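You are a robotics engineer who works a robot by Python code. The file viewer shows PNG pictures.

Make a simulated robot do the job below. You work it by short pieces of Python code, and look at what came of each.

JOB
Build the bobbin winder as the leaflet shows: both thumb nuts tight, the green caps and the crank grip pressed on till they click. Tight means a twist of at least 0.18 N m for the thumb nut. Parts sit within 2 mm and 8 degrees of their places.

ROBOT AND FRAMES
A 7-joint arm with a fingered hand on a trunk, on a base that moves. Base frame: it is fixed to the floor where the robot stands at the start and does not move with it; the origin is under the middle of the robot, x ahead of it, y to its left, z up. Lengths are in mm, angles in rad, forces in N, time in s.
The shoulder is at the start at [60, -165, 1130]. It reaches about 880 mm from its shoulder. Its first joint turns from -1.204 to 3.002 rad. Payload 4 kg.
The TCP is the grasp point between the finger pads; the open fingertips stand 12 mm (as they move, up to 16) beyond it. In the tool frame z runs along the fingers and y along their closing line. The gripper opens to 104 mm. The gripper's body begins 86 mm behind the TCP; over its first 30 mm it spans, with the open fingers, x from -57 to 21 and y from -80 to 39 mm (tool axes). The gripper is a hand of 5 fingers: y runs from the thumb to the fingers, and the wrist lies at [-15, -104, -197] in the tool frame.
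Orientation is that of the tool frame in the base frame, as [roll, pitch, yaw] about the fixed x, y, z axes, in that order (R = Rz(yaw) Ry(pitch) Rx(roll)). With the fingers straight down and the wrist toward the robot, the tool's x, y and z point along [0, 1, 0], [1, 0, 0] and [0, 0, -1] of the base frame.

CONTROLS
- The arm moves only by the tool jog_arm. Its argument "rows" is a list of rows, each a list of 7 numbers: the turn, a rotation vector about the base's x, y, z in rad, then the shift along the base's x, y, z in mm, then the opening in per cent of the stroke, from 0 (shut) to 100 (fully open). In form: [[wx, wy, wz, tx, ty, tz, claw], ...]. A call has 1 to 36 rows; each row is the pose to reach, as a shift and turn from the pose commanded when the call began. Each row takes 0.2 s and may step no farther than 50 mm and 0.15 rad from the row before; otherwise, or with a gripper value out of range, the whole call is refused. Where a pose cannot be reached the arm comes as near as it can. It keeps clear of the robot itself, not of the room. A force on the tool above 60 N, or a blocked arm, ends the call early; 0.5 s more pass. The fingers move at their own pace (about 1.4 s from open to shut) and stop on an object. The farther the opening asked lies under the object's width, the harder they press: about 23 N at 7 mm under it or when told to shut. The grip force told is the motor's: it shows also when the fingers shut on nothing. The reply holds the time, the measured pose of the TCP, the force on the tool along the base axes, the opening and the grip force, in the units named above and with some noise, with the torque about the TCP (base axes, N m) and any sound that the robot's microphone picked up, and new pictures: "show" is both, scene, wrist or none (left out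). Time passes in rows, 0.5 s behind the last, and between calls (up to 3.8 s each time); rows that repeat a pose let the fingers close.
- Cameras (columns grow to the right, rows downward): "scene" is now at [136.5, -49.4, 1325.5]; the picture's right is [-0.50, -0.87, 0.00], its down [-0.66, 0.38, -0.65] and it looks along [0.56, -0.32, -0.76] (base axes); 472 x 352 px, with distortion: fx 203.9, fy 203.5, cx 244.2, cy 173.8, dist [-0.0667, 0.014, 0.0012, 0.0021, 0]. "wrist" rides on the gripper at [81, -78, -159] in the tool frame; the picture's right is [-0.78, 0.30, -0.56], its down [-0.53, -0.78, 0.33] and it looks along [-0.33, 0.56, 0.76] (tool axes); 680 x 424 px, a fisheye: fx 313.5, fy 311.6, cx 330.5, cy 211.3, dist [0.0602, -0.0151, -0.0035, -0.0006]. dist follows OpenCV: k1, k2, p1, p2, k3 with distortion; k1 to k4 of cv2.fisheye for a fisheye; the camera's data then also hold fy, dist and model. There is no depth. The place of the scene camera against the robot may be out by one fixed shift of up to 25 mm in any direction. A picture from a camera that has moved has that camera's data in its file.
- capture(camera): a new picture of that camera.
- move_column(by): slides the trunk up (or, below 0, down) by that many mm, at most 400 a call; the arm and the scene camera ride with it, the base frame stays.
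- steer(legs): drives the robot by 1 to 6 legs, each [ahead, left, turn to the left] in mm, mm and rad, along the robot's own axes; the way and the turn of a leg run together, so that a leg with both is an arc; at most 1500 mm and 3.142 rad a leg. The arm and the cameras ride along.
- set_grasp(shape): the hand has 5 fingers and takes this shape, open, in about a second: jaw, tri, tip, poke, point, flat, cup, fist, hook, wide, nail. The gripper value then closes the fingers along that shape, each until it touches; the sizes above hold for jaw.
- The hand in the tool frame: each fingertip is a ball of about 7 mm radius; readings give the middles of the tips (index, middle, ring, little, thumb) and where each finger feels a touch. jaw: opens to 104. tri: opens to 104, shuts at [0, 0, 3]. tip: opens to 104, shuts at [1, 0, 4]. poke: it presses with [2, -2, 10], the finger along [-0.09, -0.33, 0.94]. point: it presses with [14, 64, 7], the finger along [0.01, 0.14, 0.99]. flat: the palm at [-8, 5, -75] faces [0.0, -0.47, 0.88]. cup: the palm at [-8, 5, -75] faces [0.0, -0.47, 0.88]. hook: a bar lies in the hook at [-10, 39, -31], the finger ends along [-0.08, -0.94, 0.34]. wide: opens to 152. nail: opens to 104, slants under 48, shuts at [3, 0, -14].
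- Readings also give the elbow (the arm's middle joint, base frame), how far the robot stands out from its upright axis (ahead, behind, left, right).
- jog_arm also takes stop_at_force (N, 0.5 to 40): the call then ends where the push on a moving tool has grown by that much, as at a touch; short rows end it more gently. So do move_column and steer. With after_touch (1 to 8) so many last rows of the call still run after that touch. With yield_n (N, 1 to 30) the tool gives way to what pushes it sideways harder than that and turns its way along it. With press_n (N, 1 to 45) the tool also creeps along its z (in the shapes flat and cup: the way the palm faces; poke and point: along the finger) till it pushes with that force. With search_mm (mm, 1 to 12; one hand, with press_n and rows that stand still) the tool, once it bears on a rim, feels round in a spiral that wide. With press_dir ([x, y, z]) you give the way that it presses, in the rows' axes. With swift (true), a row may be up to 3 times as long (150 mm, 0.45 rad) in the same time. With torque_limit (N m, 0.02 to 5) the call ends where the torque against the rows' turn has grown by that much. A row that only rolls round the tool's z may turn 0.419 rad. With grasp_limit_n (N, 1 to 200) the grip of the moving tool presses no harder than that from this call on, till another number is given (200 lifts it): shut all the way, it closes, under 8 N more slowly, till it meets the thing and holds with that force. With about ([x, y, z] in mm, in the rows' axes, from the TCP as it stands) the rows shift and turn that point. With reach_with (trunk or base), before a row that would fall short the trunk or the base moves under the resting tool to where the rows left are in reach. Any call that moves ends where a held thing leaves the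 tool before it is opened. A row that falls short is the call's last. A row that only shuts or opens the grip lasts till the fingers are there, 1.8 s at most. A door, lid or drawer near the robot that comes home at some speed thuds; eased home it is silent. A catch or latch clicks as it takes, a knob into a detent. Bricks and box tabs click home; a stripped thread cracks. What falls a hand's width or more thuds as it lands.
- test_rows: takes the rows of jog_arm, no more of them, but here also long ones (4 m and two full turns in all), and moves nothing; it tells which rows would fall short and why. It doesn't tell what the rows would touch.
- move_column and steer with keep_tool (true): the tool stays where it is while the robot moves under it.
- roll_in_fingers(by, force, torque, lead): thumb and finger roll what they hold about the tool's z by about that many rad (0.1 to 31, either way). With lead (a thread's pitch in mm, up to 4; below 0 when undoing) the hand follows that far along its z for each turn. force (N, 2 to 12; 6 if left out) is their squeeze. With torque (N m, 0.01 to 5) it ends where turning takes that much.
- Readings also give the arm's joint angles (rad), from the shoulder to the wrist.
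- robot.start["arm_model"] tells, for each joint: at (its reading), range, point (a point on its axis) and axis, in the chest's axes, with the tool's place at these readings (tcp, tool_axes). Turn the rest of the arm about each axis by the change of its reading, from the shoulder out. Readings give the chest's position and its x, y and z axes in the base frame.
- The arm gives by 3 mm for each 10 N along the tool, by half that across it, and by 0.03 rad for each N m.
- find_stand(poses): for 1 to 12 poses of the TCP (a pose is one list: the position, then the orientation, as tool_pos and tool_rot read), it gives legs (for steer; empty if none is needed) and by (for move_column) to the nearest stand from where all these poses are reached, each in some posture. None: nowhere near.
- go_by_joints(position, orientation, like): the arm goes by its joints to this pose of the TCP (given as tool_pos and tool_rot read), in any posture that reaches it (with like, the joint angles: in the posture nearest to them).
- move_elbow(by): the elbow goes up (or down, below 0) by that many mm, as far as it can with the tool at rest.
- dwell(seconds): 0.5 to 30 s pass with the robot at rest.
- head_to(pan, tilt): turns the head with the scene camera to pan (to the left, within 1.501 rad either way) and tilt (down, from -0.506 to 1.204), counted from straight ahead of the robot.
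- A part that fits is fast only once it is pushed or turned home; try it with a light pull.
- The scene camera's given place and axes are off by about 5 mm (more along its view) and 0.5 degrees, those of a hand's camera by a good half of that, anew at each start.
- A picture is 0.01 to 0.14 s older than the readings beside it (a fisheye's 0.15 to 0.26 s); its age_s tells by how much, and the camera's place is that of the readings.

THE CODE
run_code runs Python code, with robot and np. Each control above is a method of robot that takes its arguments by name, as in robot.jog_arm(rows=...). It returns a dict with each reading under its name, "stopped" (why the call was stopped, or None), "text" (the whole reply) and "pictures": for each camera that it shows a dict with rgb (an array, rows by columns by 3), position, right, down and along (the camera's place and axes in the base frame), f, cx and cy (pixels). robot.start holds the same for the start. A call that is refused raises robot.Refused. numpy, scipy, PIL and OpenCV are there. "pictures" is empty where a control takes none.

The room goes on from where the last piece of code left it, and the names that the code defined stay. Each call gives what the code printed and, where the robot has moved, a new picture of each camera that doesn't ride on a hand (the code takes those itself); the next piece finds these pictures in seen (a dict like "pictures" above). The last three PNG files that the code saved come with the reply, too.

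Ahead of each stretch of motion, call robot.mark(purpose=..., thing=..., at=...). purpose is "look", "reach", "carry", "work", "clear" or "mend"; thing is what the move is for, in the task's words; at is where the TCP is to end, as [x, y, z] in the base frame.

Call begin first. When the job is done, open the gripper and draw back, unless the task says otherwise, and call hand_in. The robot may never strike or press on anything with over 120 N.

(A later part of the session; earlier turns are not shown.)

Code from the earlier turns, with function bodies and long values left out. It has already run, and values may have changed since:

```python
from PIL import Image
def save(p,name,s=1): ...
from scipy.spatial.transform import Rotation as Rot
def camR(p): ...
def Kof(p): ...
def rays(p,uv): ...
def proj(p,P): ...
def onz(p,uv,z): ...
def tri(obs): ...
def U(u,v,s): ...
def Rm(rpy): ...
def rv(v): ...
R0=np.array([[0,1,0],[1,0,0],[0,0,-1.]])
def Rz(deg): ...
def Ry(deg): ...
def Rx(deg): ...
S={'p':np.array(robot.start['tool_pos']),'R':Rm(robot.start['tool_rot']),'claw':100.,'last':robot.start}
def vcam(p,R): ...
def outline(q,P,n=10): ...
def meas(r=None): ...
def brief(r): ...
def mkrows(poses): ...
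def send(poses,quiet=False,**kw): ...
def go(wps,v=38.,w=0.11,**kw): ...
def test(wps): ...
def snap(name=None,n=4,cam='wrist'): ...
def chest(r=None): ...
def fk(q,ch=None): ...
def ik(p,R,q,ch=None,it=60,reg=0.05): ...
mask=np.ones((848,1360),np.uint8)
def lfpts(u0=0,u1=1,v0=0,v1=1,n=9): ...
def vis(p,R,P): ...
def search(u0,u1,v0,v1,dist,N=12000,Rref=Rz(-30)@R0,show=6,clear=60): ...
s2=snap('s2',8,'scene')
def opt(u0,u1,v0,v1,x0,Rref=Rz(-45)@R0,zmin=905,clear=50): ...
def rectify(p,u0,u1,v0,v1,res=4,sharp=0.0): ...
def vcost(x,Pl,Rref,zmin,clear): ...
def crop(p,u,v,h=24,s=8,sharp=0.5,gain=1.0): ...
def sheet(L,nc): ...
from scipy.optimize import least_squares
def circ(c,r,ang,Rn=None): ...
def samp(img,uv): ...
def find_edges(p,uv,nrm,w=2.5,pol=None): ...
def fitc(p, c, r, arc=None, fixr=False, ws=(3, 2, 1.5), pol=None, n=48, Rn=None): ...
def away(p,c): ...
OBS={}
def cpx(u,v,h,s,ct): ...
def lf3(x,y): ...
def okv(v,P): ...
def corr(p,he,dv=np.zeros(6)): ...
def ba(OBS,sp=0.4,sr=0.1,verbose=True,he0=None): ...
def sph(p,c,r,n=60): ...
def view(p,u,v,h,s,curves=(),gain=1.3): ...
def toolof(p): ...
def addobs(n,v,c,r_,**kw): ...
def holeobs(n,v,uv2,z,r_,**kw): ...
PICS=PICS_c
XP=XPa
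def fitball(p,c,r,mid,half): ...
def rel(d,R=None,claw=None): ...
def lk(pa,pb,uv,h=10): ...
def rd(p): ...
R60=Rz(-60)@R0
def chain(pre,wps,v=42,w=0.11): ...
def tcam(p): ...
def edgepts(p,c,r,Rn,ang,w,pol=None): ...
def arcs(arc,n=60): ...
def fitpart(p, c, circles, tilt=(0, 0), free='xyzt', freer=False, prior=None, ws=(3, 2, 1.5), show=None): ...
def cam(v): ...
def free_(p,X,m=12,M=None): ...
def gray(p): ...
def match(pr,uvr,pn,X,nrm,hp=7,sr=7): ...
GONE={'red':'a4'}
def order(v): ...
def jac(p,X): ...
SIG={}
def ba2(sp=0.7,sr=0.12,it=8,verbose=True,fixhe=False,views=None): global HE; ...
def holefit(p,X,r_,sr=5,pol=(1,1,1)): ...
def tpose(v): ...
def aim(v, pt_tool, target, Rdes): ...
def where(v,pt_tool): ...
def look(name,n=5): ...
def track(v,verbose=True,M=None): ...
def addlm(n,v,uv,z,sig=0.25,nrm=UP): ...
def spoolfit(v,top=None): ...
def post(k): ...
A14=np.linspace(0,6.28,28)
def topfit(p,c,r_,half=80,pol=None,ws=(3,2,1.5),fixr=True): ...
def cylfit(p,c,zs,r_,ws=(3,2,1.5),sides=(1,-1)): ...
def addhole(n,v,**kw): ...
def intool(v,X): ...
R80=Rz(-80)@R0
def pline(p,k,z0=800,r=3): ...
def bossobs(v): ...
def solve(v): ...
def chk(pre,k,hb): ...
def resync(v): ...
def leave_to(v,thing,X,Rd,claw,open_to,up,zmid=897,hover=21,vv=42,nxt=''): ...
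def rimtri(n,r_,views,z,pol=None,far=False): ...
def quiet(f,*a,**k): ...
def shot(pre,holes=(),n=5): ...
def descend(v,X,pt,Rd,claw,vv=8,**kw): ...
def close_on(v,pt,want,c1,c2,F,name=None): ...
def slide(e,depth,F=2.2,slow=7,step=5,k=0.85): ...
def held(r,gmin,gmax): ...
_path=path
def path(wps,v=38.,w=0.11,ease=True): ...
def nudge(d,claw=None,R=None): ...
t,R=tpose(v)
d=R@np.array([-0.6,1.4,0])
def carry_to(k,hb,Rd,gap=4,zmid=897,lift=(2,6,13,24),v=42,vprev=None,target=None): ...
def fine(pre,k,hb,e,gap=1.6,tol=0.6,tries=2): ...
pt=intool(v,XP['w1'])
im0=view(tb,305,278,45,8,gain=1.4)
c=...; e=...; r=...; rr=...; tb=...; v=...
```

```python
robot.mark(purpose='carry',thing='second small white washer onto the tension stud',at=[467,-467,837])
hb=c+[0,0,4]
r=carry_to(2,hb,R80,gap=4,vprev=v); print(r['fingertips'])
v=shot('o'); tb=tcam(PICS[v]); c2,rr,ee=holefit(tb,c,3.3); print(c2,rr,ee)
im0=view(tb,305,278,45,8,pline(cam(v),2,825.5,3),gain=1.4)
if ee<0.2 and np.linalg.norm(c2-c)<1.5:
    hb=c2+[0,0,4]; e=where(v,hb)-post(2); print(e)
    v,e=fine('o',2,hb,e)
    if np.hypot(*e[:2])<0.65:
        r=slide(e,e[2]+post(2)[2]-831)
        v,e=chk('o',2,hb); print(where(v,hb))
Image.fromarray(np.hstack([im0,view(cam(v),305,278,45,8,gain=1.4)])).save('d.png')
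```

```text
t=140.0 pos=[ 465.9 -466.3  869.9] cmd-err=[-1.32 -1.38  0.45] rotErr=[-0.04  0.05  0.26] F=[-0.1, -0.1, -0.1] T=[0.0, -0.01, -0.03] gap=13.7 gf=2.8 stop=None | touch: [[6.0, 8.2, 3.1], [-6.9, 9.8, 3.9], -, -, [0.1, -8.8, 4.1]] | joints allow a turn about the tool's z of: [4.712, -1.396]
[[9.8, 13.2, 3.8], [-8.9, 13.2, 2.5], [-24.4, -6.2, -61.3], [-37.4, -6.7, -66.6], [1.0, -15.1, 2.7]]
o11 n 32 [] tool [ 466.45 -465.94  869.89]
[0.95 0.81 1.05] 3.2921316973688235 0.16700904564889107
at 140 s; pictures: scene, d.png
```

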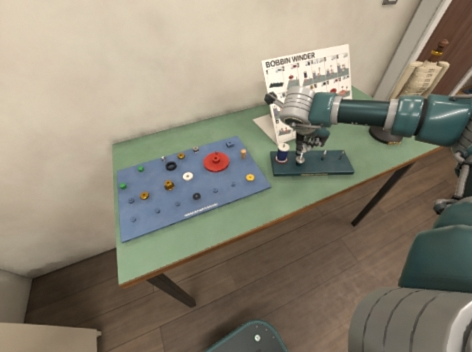

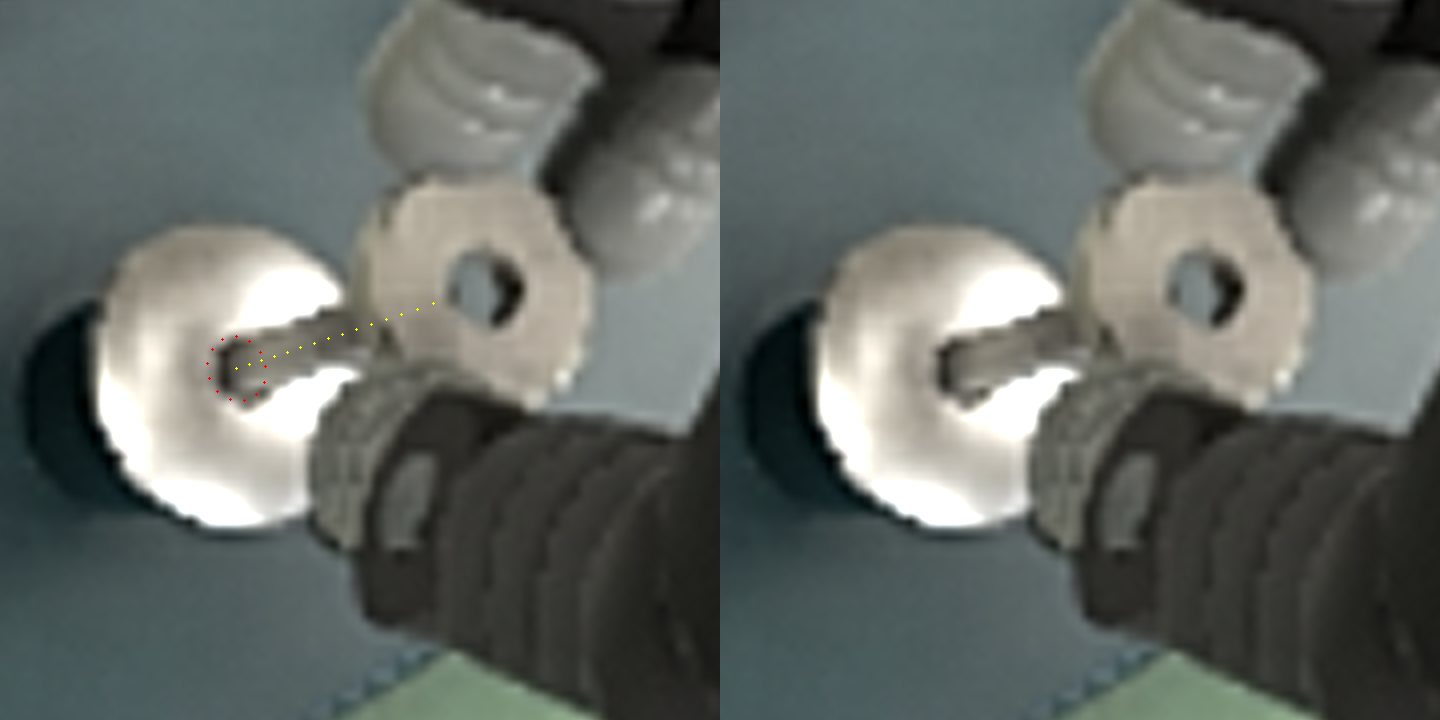

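```python
T=[]
for vv,c0 in (('n14',c),(v,c2)):
    tb=tcam(PICS[vv])
    x,e_,cv=fitpart(tb,c0,[(0,10,[(82,100),(160,235)],None),(0,3.3,[(0,359)],(1,0,-.3)),(4,10,[(-45,15)],(-1,0,0))],free='xyt',ws=(2,1.5,1)); print(x,np.degrees(x[3:5]),e_)
    T.append(view(tb,322,269,22,16,cv,gain=1.4))
Image.fromarray(np.hstack(T)).save('d.png')
```

```text
[-0.32  2.04  1.05  0.08  0.06 10.    3.3  10.  ] [4.45 3.16] 0.1546066435518191
[ 0.88  0.78  1.05  0.01 -0.   10.    3.3  10.  ] [ 0.4  -0.04] 0.24201241877468452
at 140 s; pictures: d.png
```

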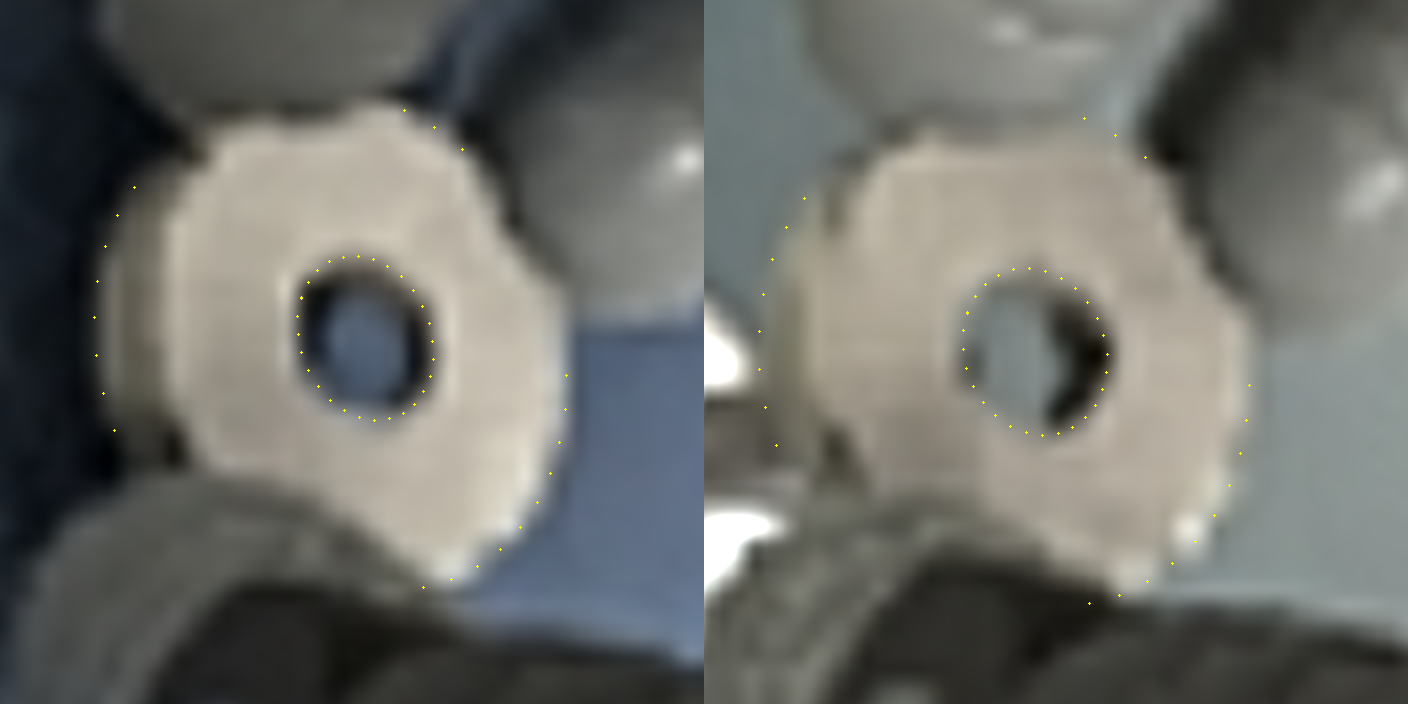

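```python
hb=np.array([0.75,0.95,5.3]); e=where(v,hb)-post(2); print(e)
v,e=fine('o',2,hb,e)
if np.hypot(*e[:2])<0.65:
    r=slide(e,e[2]+post(2)[2]-831)
    v,e=chk('o',2,hb); print(where(v,hb))
Image.fromarray(view(cam(v),315,275,45,9,gain=1.4)).save('d.png')
```

```text
[0.08 0.21 4.19]
t=143.2 pos=[ 465.3 -466.3  836.6] cmd-err=[-1.85 -1.2   0.74] rotErr=[-0.12  0.15  0.26] F=[-0.6, -0.6, 1.6] T=[-0.01, -0.02, -0.03] gap=13.6 gf=3.8 stop=None | touch: [[5.2, 7.8, 3.8], [-5.6, 9.5, 6.0], -, -, [0.2, -9.0, 4.3]] | joints allow a turn about the tool's z of: [4.712, -1.396]
[[7.4, 13.4, 3.0], [-8.9, 13.6, 2.6], [-25.6, -5.9, -61.9], [-36.3, -6.7, -67.7], [1.0, -15.1, 2.7]]
o12 part-post [ -0.29   0.13 -29.46] n 22
[ 466.93 -466.81  831.  ]
at 143 s; pictures: scene, d.png
```

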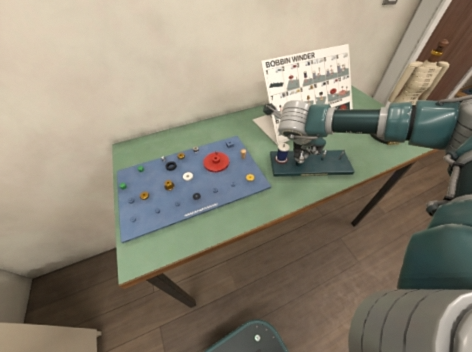

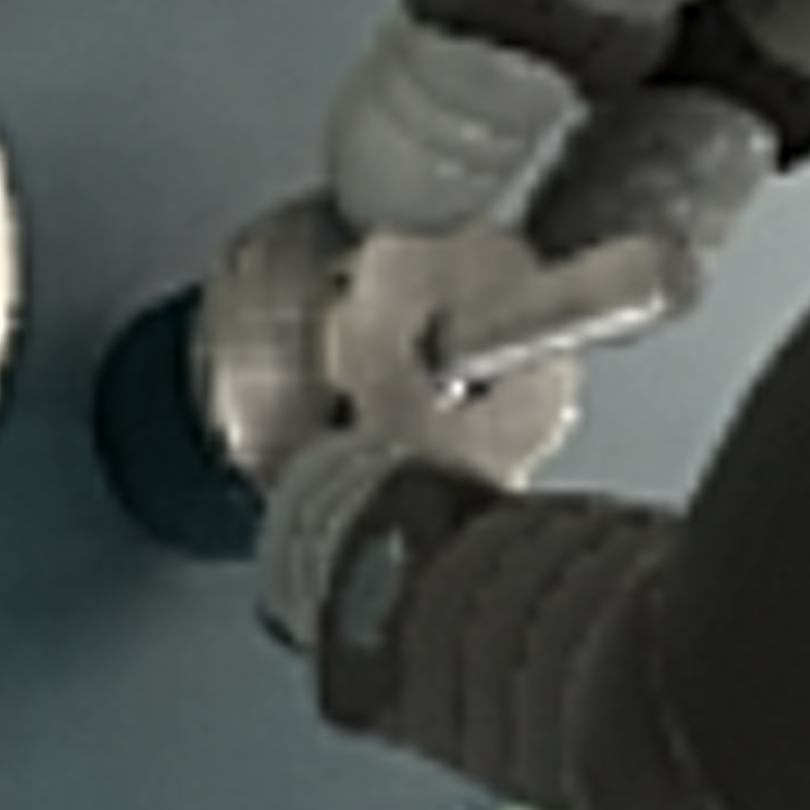

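```python
SPG=tri([(cam('i1'),U(67,126,2)),(cam('k11'),U(376,83,2)),(cam('n11'),U(503,84,2)),(cam('m2'),U(46,237,2))]); print(SPG)
T=[]; X=SPG[0]
for vv in ('i1','i11','k11','k12','n11','m2','m1','a1'):
    p=cam(vv); cv=[(proj(p,circ([X[0],X[1],z],6,A14[::2])),col) for z,col in ((X[2],'red'),(789,'yellow'))]
    T.append(view(p,*proj(p,[X[0],X[1],797])[0],18,10,cv,gain=1.3))
Image.fromarray(sheet(T,4)).save('d.png')
```

```text
(array([732.49, -68.95, 803.25]), array([0.72, 0.53, 0.32, 0.61]))
at 143 s; pictures: d.png
```

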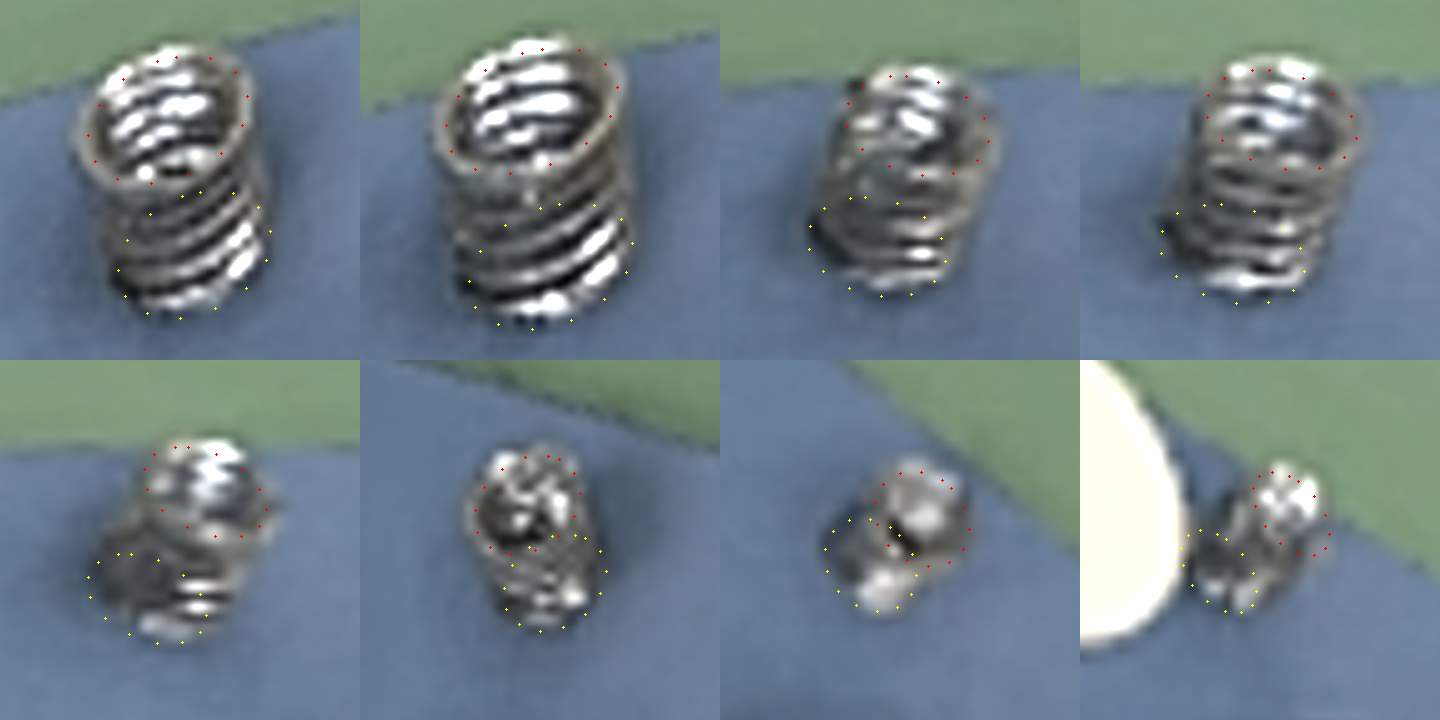

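```python
R45=Rz(-45)@R0
XP['spr']=np.array([732.7,-68.8,803.5]); OBS['spr']={}
r=leave_to(v,'second small white washer',XP['spr'],R45,25.,25.,42,nxt='spring')
v=shot('q'); print(intool(v,XP['spr'])); save(cam(v),'w.png',2)
p=cam(v); X=XP['spr']; cv=[(proj(p,circ([X[0],X[1],z],6.5,A14)),col) for z,col in ((X[2],'red'),(789,'yellow'))]
Image.fromarray(view(p,*proj(p,[X[0],X[1],797])[0],24,14,cv,gain=1.3)).save('d.png')
```

```text
t=148.2 pos=[733.1 -70.2 824.7] cmd-err=[ 0.4 -1.4  0.2] rotErr=[-0.06  0.02 -0.19] F=[-0.1, -0.1, 0.4] T=[0.0, 0.03, 0.0] gap=25.7 gf=0.0 stop=None | joints allow a turn about the tool's z of: [0.349, -1.222]
q11 n 4 [] tool [733.77 -69.97 825.3 ]
[ 0.15 -1.64 21.8 ]
at 148 s; pictures: scene, w.png, d.png
```

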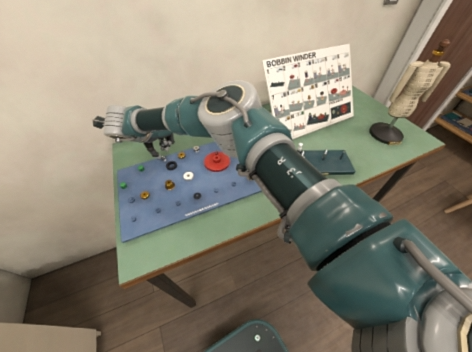

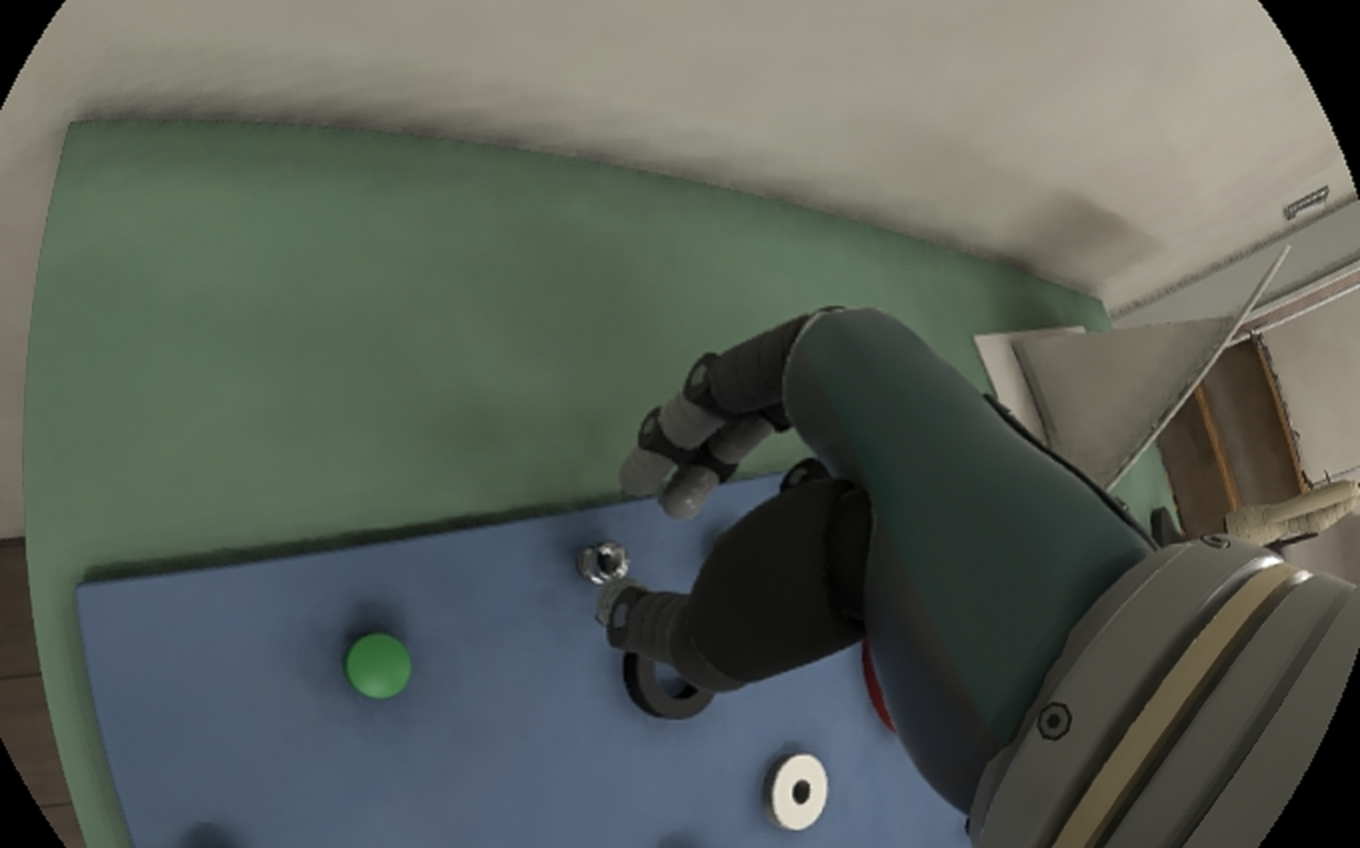

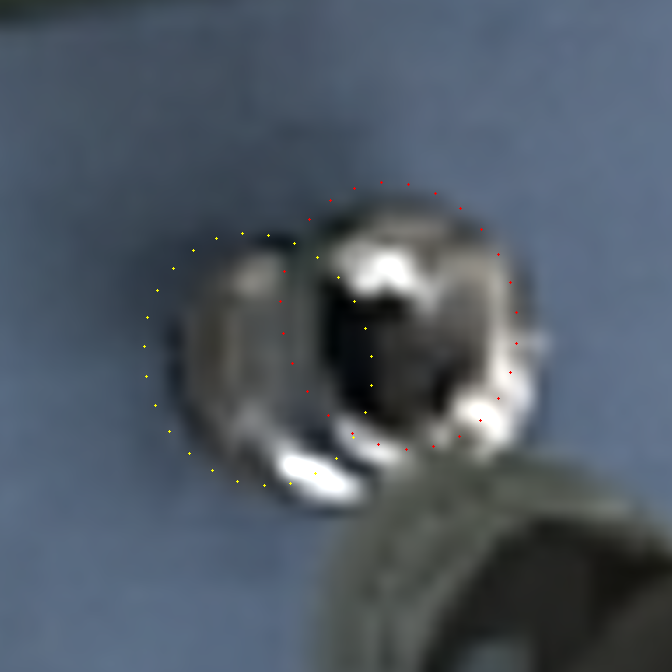

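```python
X0=SPG[0]
def pick(vv,ctr,h,s,xy): return np.array(ctr)+(np.array(xy)+.5)/s-h
ob={}
for vv,xy in (('i1',(167,116)),('i11',(531-360,108)),('k11',(922-720,120)),('k12',(1283-1080,113)),('n11',(213,490-360)),('m2',(526-360,502-360))):
    ob[vv]=pick(vv,proj(cam(vv),[X0[0],X0[1],797])[0],18,10,xy)
ob[v]=pick(v,proj(cam(v),[X[0],X[1],797])[0],24,14,(418,332))
OBS['spr']=ob; SIG['spr']=0.5
CAPR={}
def capobs(n,vv,z=803.5):
    p=cam(vv); X=XP[n]
    if not free_(p,X,14,mask if order(vv)<=order('p1') else None): return
    c,rr,e=fitc(p,X,8.8,arc=[(away(p,X),100)],fixr=True,pol=(0,-1,1.),ws=(4,2.5,1.5)); 
    if e<0.25: OBS.setdefault(n,{})[vv]=proj(p,c)[0]
    print(n,vv,c-X,round(e,2))
XP['cap2']=np.array([726.3,14.3,803.5]); XP['cap1']=np.array([680.2,82.2,803.5]); OBS['cap1']={}; SIG['cap1']=SIG['cap2']=0.35
for vv in ('m1','a1','a3','c1','c2','c3','k11','n11','n14',v):
    for n in ('cap1','cap2'): capobs(n,vv)
quiet(ba2,verbose=False,it=4,fixhe=True); print(XP['cap1'],XP['cap2'],XP['spr'],intool(v,XP['spr']))
r=descend(v,XP['spr'],[0,1.5,-0.3],R45,23)
v=shot('q'); capobs('cap2',v); quiet(ba2,verbose=False,it=3,fixhe=True); pt=intool(v,XP['spr']); print(pt)
p=cam(v); X=XP['spr']; cv=[(proj(p,circ([X[0],X[1],z],6.5,A14)),col) for z,col in ((X[2],'red'),(789,'yellow'))]
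Image.fromarray(view(p,320,270,32,12,cv,gain=1.5)).save('d.png')
```

```text
cap1 m1 [ 0.61 -0.12  0.  ] 0.08
cap2 m1 [ 0.48 -0.29  0.  ] 0.05
cap1 a1 [ 0.83 -0.74  0.  ] 0.11
cap2 a1 [ 0.79 -0.83  0.  ] 0.2
cap1 a3 [ 1.46 -1.62  0.  ] 0.13
cap2 a3 [ 0.97 -1.79  0.  ] 0.09
cap1 c1 [ 0.26 -0.7   0.  ] 0.09
cap2 c1 [ 0.03 -0.92  0.  ] 0.11
cap1 c2 [ 0.12 -0.92  0.  ] 0.17
cap2 c2 [-0.11 -1.07  0.  ] 0.12
cap1 c3 [ 0.1  -0.59  0.  ] 0.13
cap2 c3 [ 0.03 -1.1   0.  ] 0.14
cap1 k11 [ 0.72 -0.65  0.  ] 0.1
cap2 k11 [ 0.76 -0.91  0.  ] 0.12
cap1 n11 [ 0.41 -0.96  0.  ] 0.08
cap2 n11 [ 0.42 -1.39  0.  ] 0.09
cap1 n14 [ 1.13 -0.93  0.  ] 0.14
cap2 n14 [ 0.97 -1.46  0.  ] 0.06
cap2 q11 [-1.13 -1.3   0.  ] 0.17
[680.17  81.46 804.73] [725.72  13.68 804.89] [732.03 -68.9  804.07] [-0.75 -2.05 21.3 ]
t=149.6 pos=[730.7 -67.1 800.8] cmd-err=[ 1.07 -0.17 -2.1 ] rotErr=[ 0.05  0.03 -0.18] F=[-0.5, 0.4, 0.3] T=[0.0, -0.01, -0.05] gap=24.6 gf=0.0 stop=None | joints allow a turn about the tool's z of: [0.349, -1.222]
q12 n 3 [] tool [731.35 -67.9  801.55]
cap2 q12 [-0.06 -0.08  0.  ] 0.13
[-0.28  1.18 -2.51]
at 150 s; pictures: scene, d.png
```

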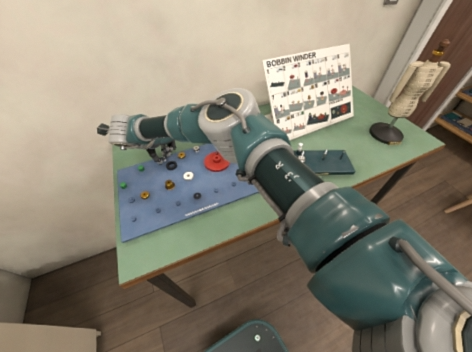

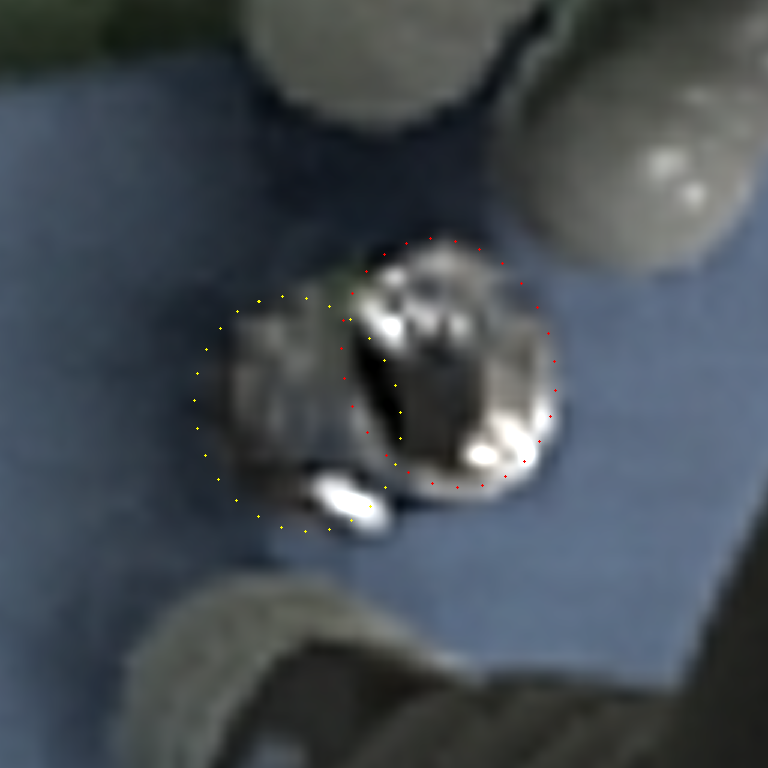

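```python
vq=v
r=send([rel([0,0,0.5],claw=18.),rel([0,0,0.6],claw=0.)],grasp_limit_n=4); print(r['fingertips'])
GONE['spr']='q13'; v=shot('q'); capobs('cap2',v); quiet(ba2,verbose=False,it=3,fixhe=True); pt=intool(v,XP['spr']); print(pt)
p=cam(v); X=XP['spr']; cv=[(proj(p,circ([X[0],X[1],z],6.5,A14)),col) for z,col in ((X[2],'red'),(790,'yellow'))]
Image.fromarray(view(p,320,270,32,12,cv,gain=1.7)).save('d.png')
```

```text
t=151.6 pos=[730.6 -66.8 801.1] cmd-err=[ 0.97  0.13 -2.4 ] rotErr=[ 0.05  0.03 -0.18] F=[-0.2, -0.2, -0.9] T=[-0.02, -0.06, -0.01] gap=6.4 gf=2.8 stop=None | touch: [[5.1, 6.6, 3.9], [-3.6, 6.1, 4.3], -, -, [0.0, -5.2, 3.6]] | joints allow a turn about the tool's z of: [0.349, -1.222]
[[9.4, 11.6, 3.7], [-8.3, 10.4, 3.9], [-25.4, -6.9, -58.1], [-35.9, -8.7, -64.4], [-0.7, -11.0, 2.6]]
q13 n 3 [] tool [731.32 -67.85 801.21]
cap2 q13 [-0.04  0.01  0.  ] 0.13
[-0.25  1.18 -2.88]
at 152 s; pictures: scene, d.png
```

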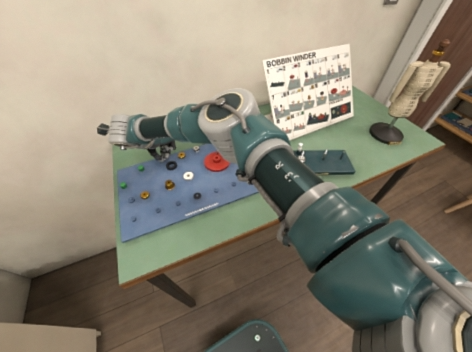

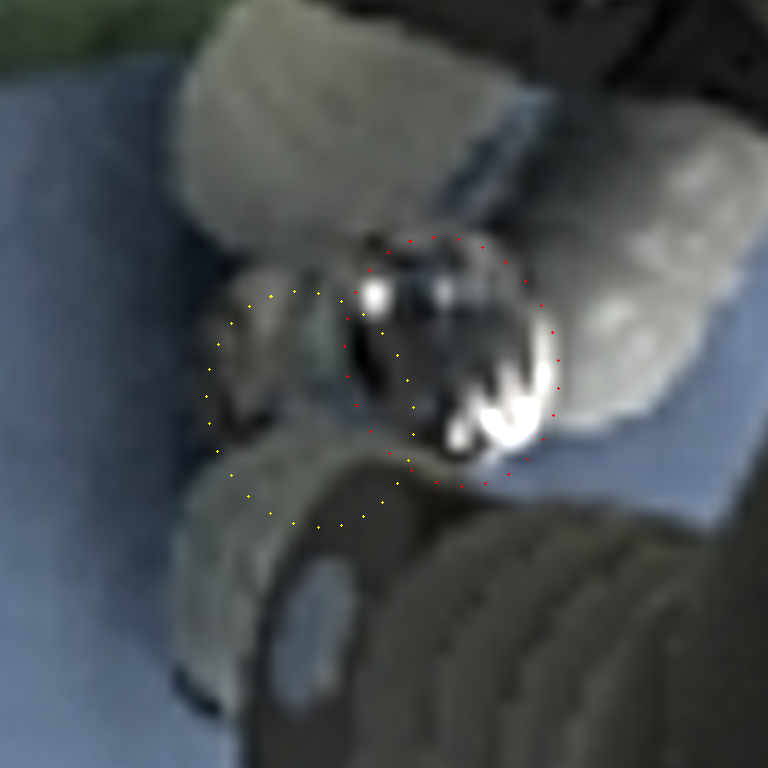

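```python
robot.mark(purpose='carry',thing='spring onto the tension stud',at=[467,-467,842])
hb=np.array([0.35,1.9,11.8])
r=carry_to(2,hb,R80,gap=5,vprev=v,lift=(3,10,24)); print(r['fingertips'])
v=shot('r'); tb=tcam(PICS[v]); e=where(v,hb)-post(2); print(e)
cv=[(proj(tb,circ([hb[0],hb[1],z],6.5,A14)),col) for z,col in ((-2.8,'red'),(11.2,'cyan'))]
Image.fromarray(view(tb,310,272,34,14,cv+pline(cam(v),2,829.5,3),gain=1.5)).save('d.png')
```

```text
t=155.9 pos=[ 465.4 -464.8  878.3] cmd-err=[-1.13  0.31  1.1 ] rotErr=[ 0.07  0.13 -0.32] F=[-0.5, 0.4, -0.8] T=[0.01, 0.02, -0.02] gap=5.1 gf=4.0 stop=None | touch: [[5.3, 6.0, 4.4], [-5.6, 4.9, 3.8], -, -, [0.1, -5.0, 3.6]] | joints allow a turn about the tool's z of: [4.538, -1.396]
[[8.8, 8.7, 3.7], [-9.5, 9.0, 4.1], [-25.4, -6.0, -61.3], [-35.8, -7.3, -67.7], [-0.7, -11.0, 2.6]]
r11 n 33 [] tool [ 464.57 -464.58  878.79]
[-2.03  0.55  6.59]
at 156 s; pictures: scene, d.png
```

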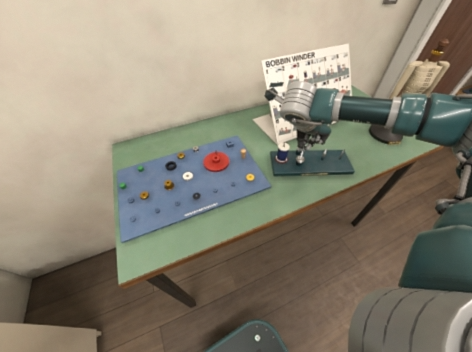

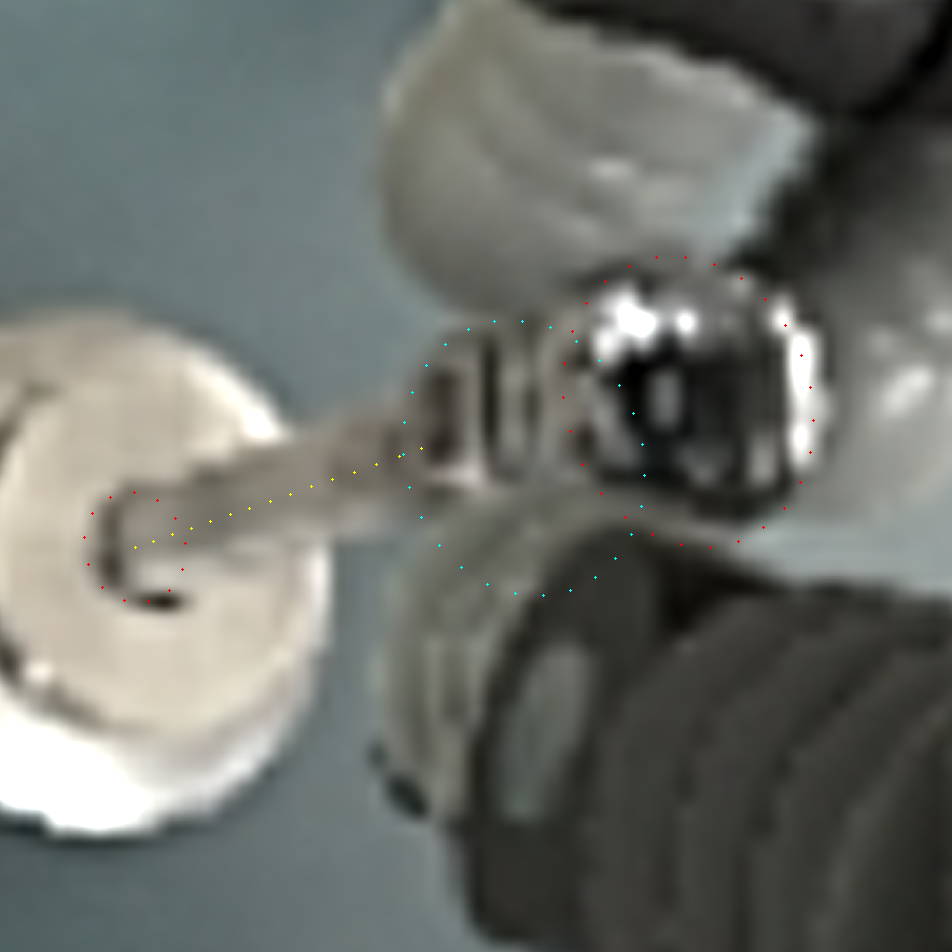

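```python
hb=np.array([0.35,2.2,11.8]); e=where(v,hb)-post(2)
v,e=fine('r',2,hb,e,gap=2)
if np.hypot(*e[:2])<0.7:
    r=slide(e,e[2]+post(2)[2]-830)
    v,e=chk('r',2,hb); print(where(v,hb))
Image.fromarray(view(cam(v),315,272,36,12,gain=1.5)).save('d.png')
```

```text
r12 part-post [-0.08 -0.17  1.87] n 33
t=158.5 pos=[ 468.  -465.2  868.6] cmd-err=[0. 0. 0.] rotErr=[0. 0. 0.] F=[-0.9, -1.2, -0.7] T=[-0.01, 0.0, 0.0] gap=5.2 gf=4.2 stop=stopped in row 7: the force on the tool changed by as much as was asked; the commanded pose now lies on the row's line, as far along as the tool got | touch: [[5.5, 5.4, 4.3], [-5.2, 5.5, 4.8], -, -, [0.9, -5.0, 2.5]] | joints allow a turn about the tool's z of: [4.712, -1.396] | stopped in row 7: the force on the tool changed by as much as was asked; the commanded pose now lies on the row's line, as far along as the tool got
[[8.8, 8.7, 3.7], [-9.5, 9.0, 4.1], [-25.4, -6.0, -61.3], [-35.8, -7.3, -67.7], [-0.7, -11.0, 2.6]]
r13 part-post [ 0.6  -0.26 -3.83] n 30
[ 467.83 -467.14  856.61]
at 159 s; pictures: scene, d.png
```

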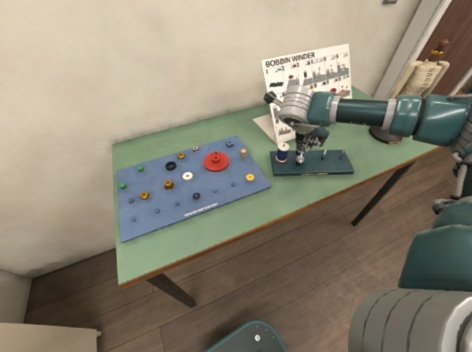

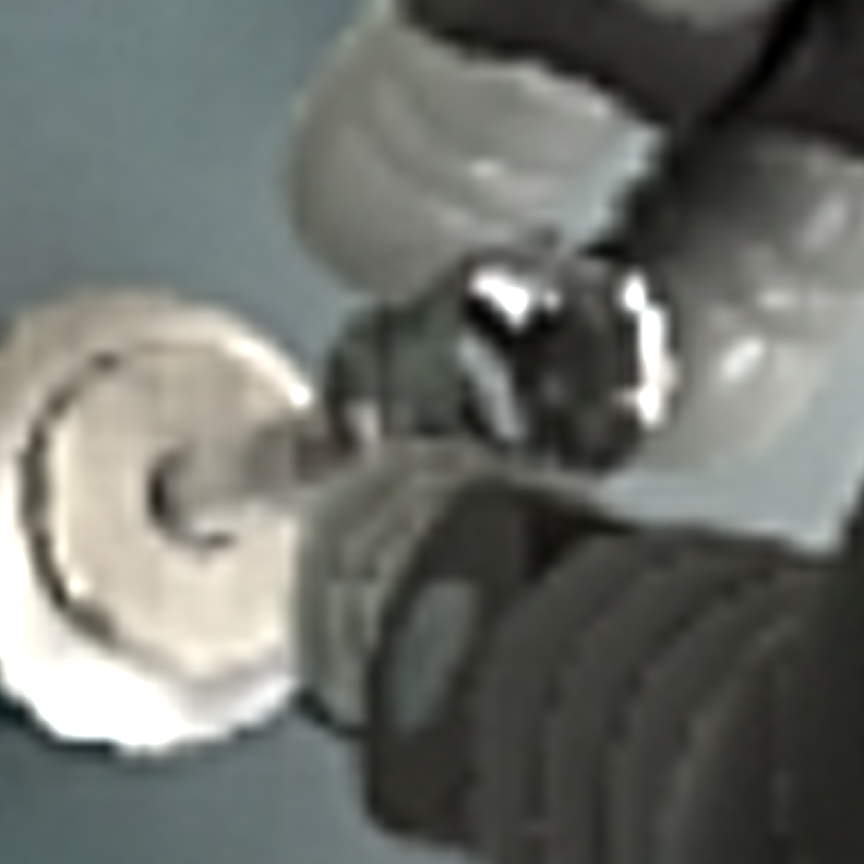

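```python
r=slide(e,e[2]+post(2)[2]-830,F=2.8,k=1.0)
v,e=chk('r',2,hb); print(where(v,hb))
Image.fromarray(view(cam(v),315,272,36,12,gain=1.5)).save('d.png')
```

```text
t=161.6 pos=[ 466.9 -463.5  843.3] cmd-err=[-0.5   1.44  1.31] rotErr=[ 0.01 -0.06 -0.  ] F=[-0.7, -0.5, 0.4] T=[0.01, -0.03, 0.0] gap=3.5 gf=3.8 stop=None | touch: [[4.6, 6.8, 4.2], [-4.4, 5.5, 3.5], -, -, [0.4, -5.4, 2.3]] | joints allow a turn about the tool's z of: [4.712, -1.396]
[[8.7, 10.2, 4.6], [-9.5, 9.0, 4.1], [-25.4, -6.0, -61.3], [-36.5, -7.1, -68.1], [-0.7, -11.0, 2.6]]
r14 part-post [  0.01   0.33 -29.09] n 24
[ 467.31 -466.55  831.32]
at 162 s; pictures: scene, d.png
```

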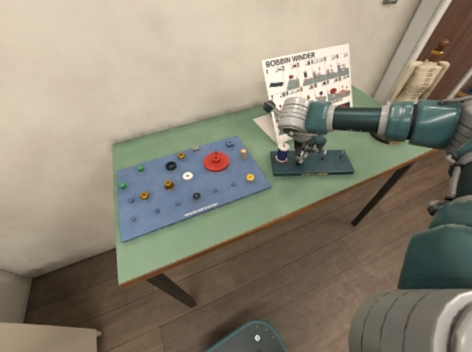

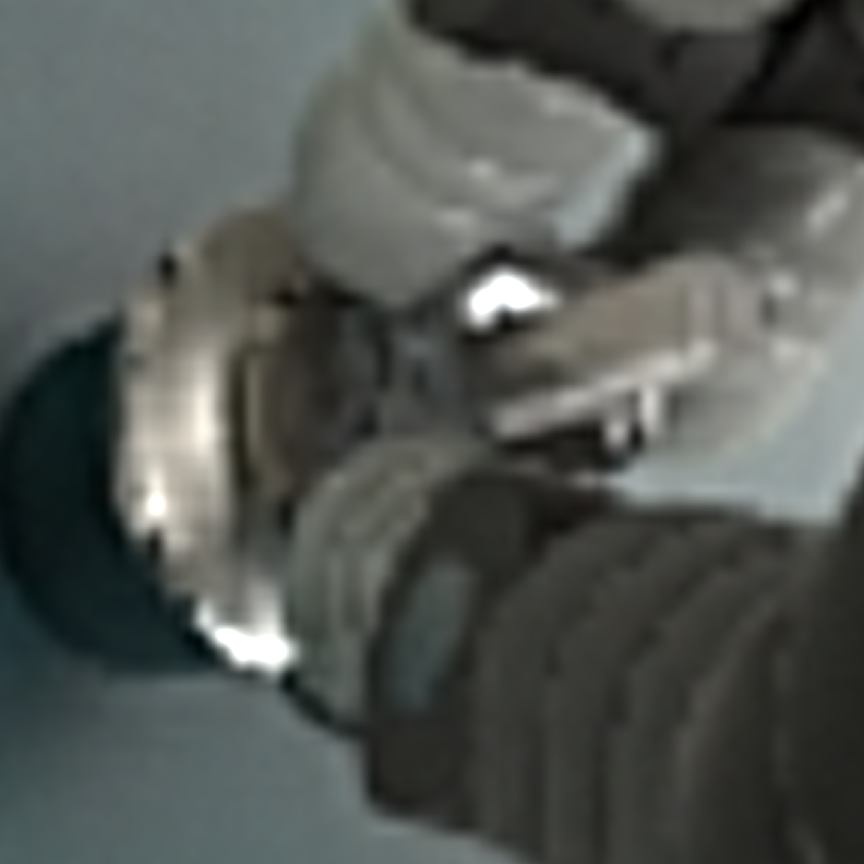

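```python
sn=snap('sc3',8,'scene')
def sfix(p,sh): q=dict(p); q['position']=p['position']+sh; return q
# shift of the scene camera from known points
kp=[(XP['p4top'],U(1031,452,3)),(XP['p3top'],U(978,451,3)),(XP['yel'],U(750,532,3)),(XP['big'],U(563,528,3)),(XP['nut1'],U(433,585,3)),(XP['lfBL'],U(835,434,3)),(XP['matfl'],U(351,512,3)),(XP['matnl'],U(364,726,3)),(XP['lfTL'],(262.3,59))]
s=least_squares(lambda x:np.concatenate([proj(sfix(s2,x),P)[0]-uv for P,uv in kp[:8]]),np.zeros(3)); SH=s.x; print(SH,np.abs(s.fun).max())
T=[]
for p_,vv in ((sn,v),(PICS['sc'],'b3')):
    p_=sfix(p_,SH); t,R=tpose(vv); cv=[]
    for tp_ in PICS[vv]['tips']: cv.append((proj(p_,t+R@np.array(tp_)),'red'))
    for x_,col in ((-25,'yellow'),(-45,'cyan')):
        cv.append((proj(p_,t+np.array([[x_,y_,z_] for y_ in (0,20,40) for z_ in (-20,-40,-60)])@R.T),col))
    u=proj(p_,t+R@[-15,0,-30])[0]; T.append(view(p_,u[0],u[1],26,14,cv,gain=1.6))
Image.fromarray(np.hstack(T)).save('d.png')
```

```text
[ 10.84 -15.79  -9.62] 1.09383356746973
at 162 s; pictures: d.png
```

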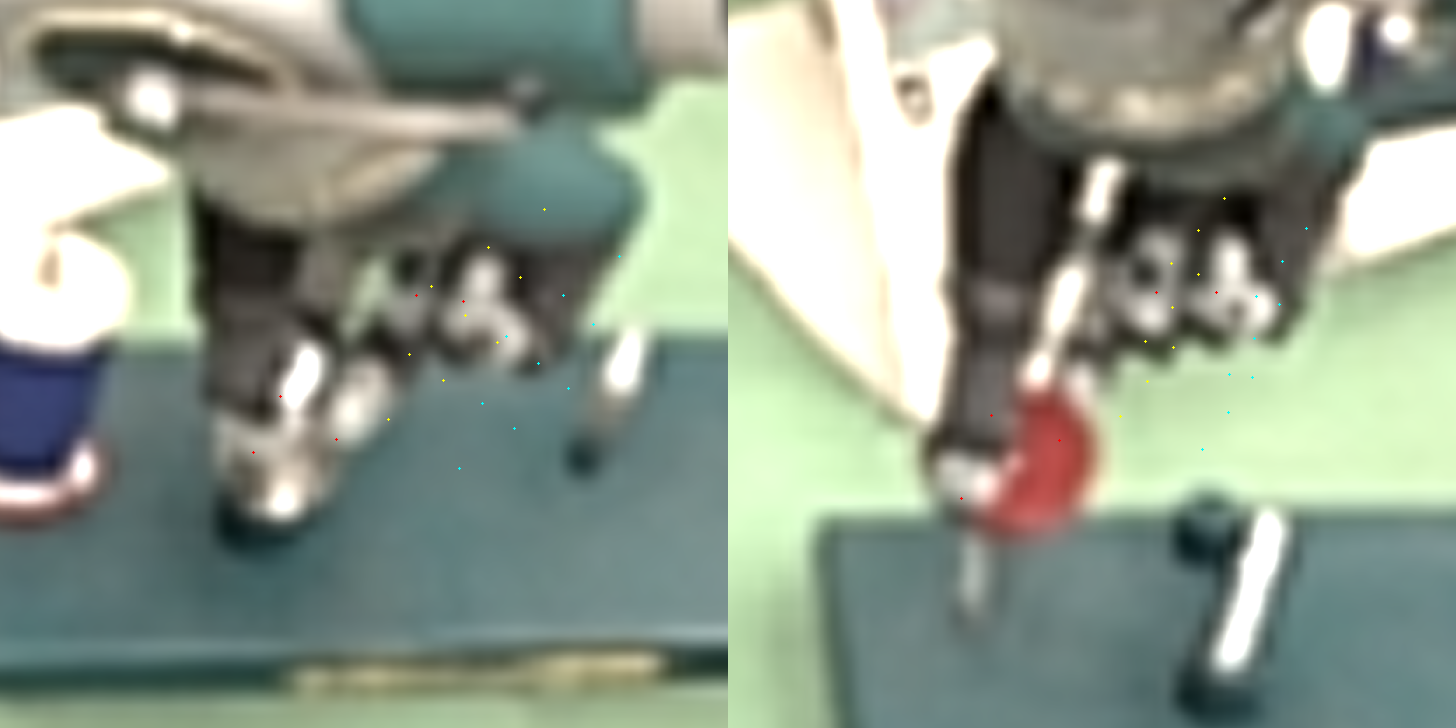

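```python
r=leave_to(v,'spring',XP['big'],R60,45.,20.,36,nxt='thick white washer',hover=26)
v=shot('s',['big']); print(intool(v,XP['big']),XP['big']); save(cam(v),'w.png',2)
X=XP['big']; T=[]
for vv in ('i11','k12',v):
    p=cam(vv); cv=[(proj(p,circ([X[0],X[1],z],16,np.linspace(0,6.28,40))),col) for z,col in ((X[2],'red'),(788.7,'yellow'))]
    T.append(view(p,*proj(p,[X[0],X[1],793])[0],32,8,cv,gain=1.1))
Image.fromarray(np.hstack(T)).save('d.png')
```

```text
t=166.2 pos=[ 614.3 -118.3  822. ] cmd-err=[ 0.99 -1.59 -1.5 ] rotErr=[ 0.13  0.07 -0.21] F=[0.0, -0.5, -0.2] T=[-0.02, -0.01, 0.0] gap=46.2 gf=0.0 stop=None | joints allow a turn about the tool's z of: [1.745, -1.571]
s11 n 6 ['big'] tool [ 613.72 -118.59  823.89]
[ 0.65 -1.81 26.41] [ 613.32 -116.65  797.48]
at 166 s; pictures: scene, w.png, d.png
```

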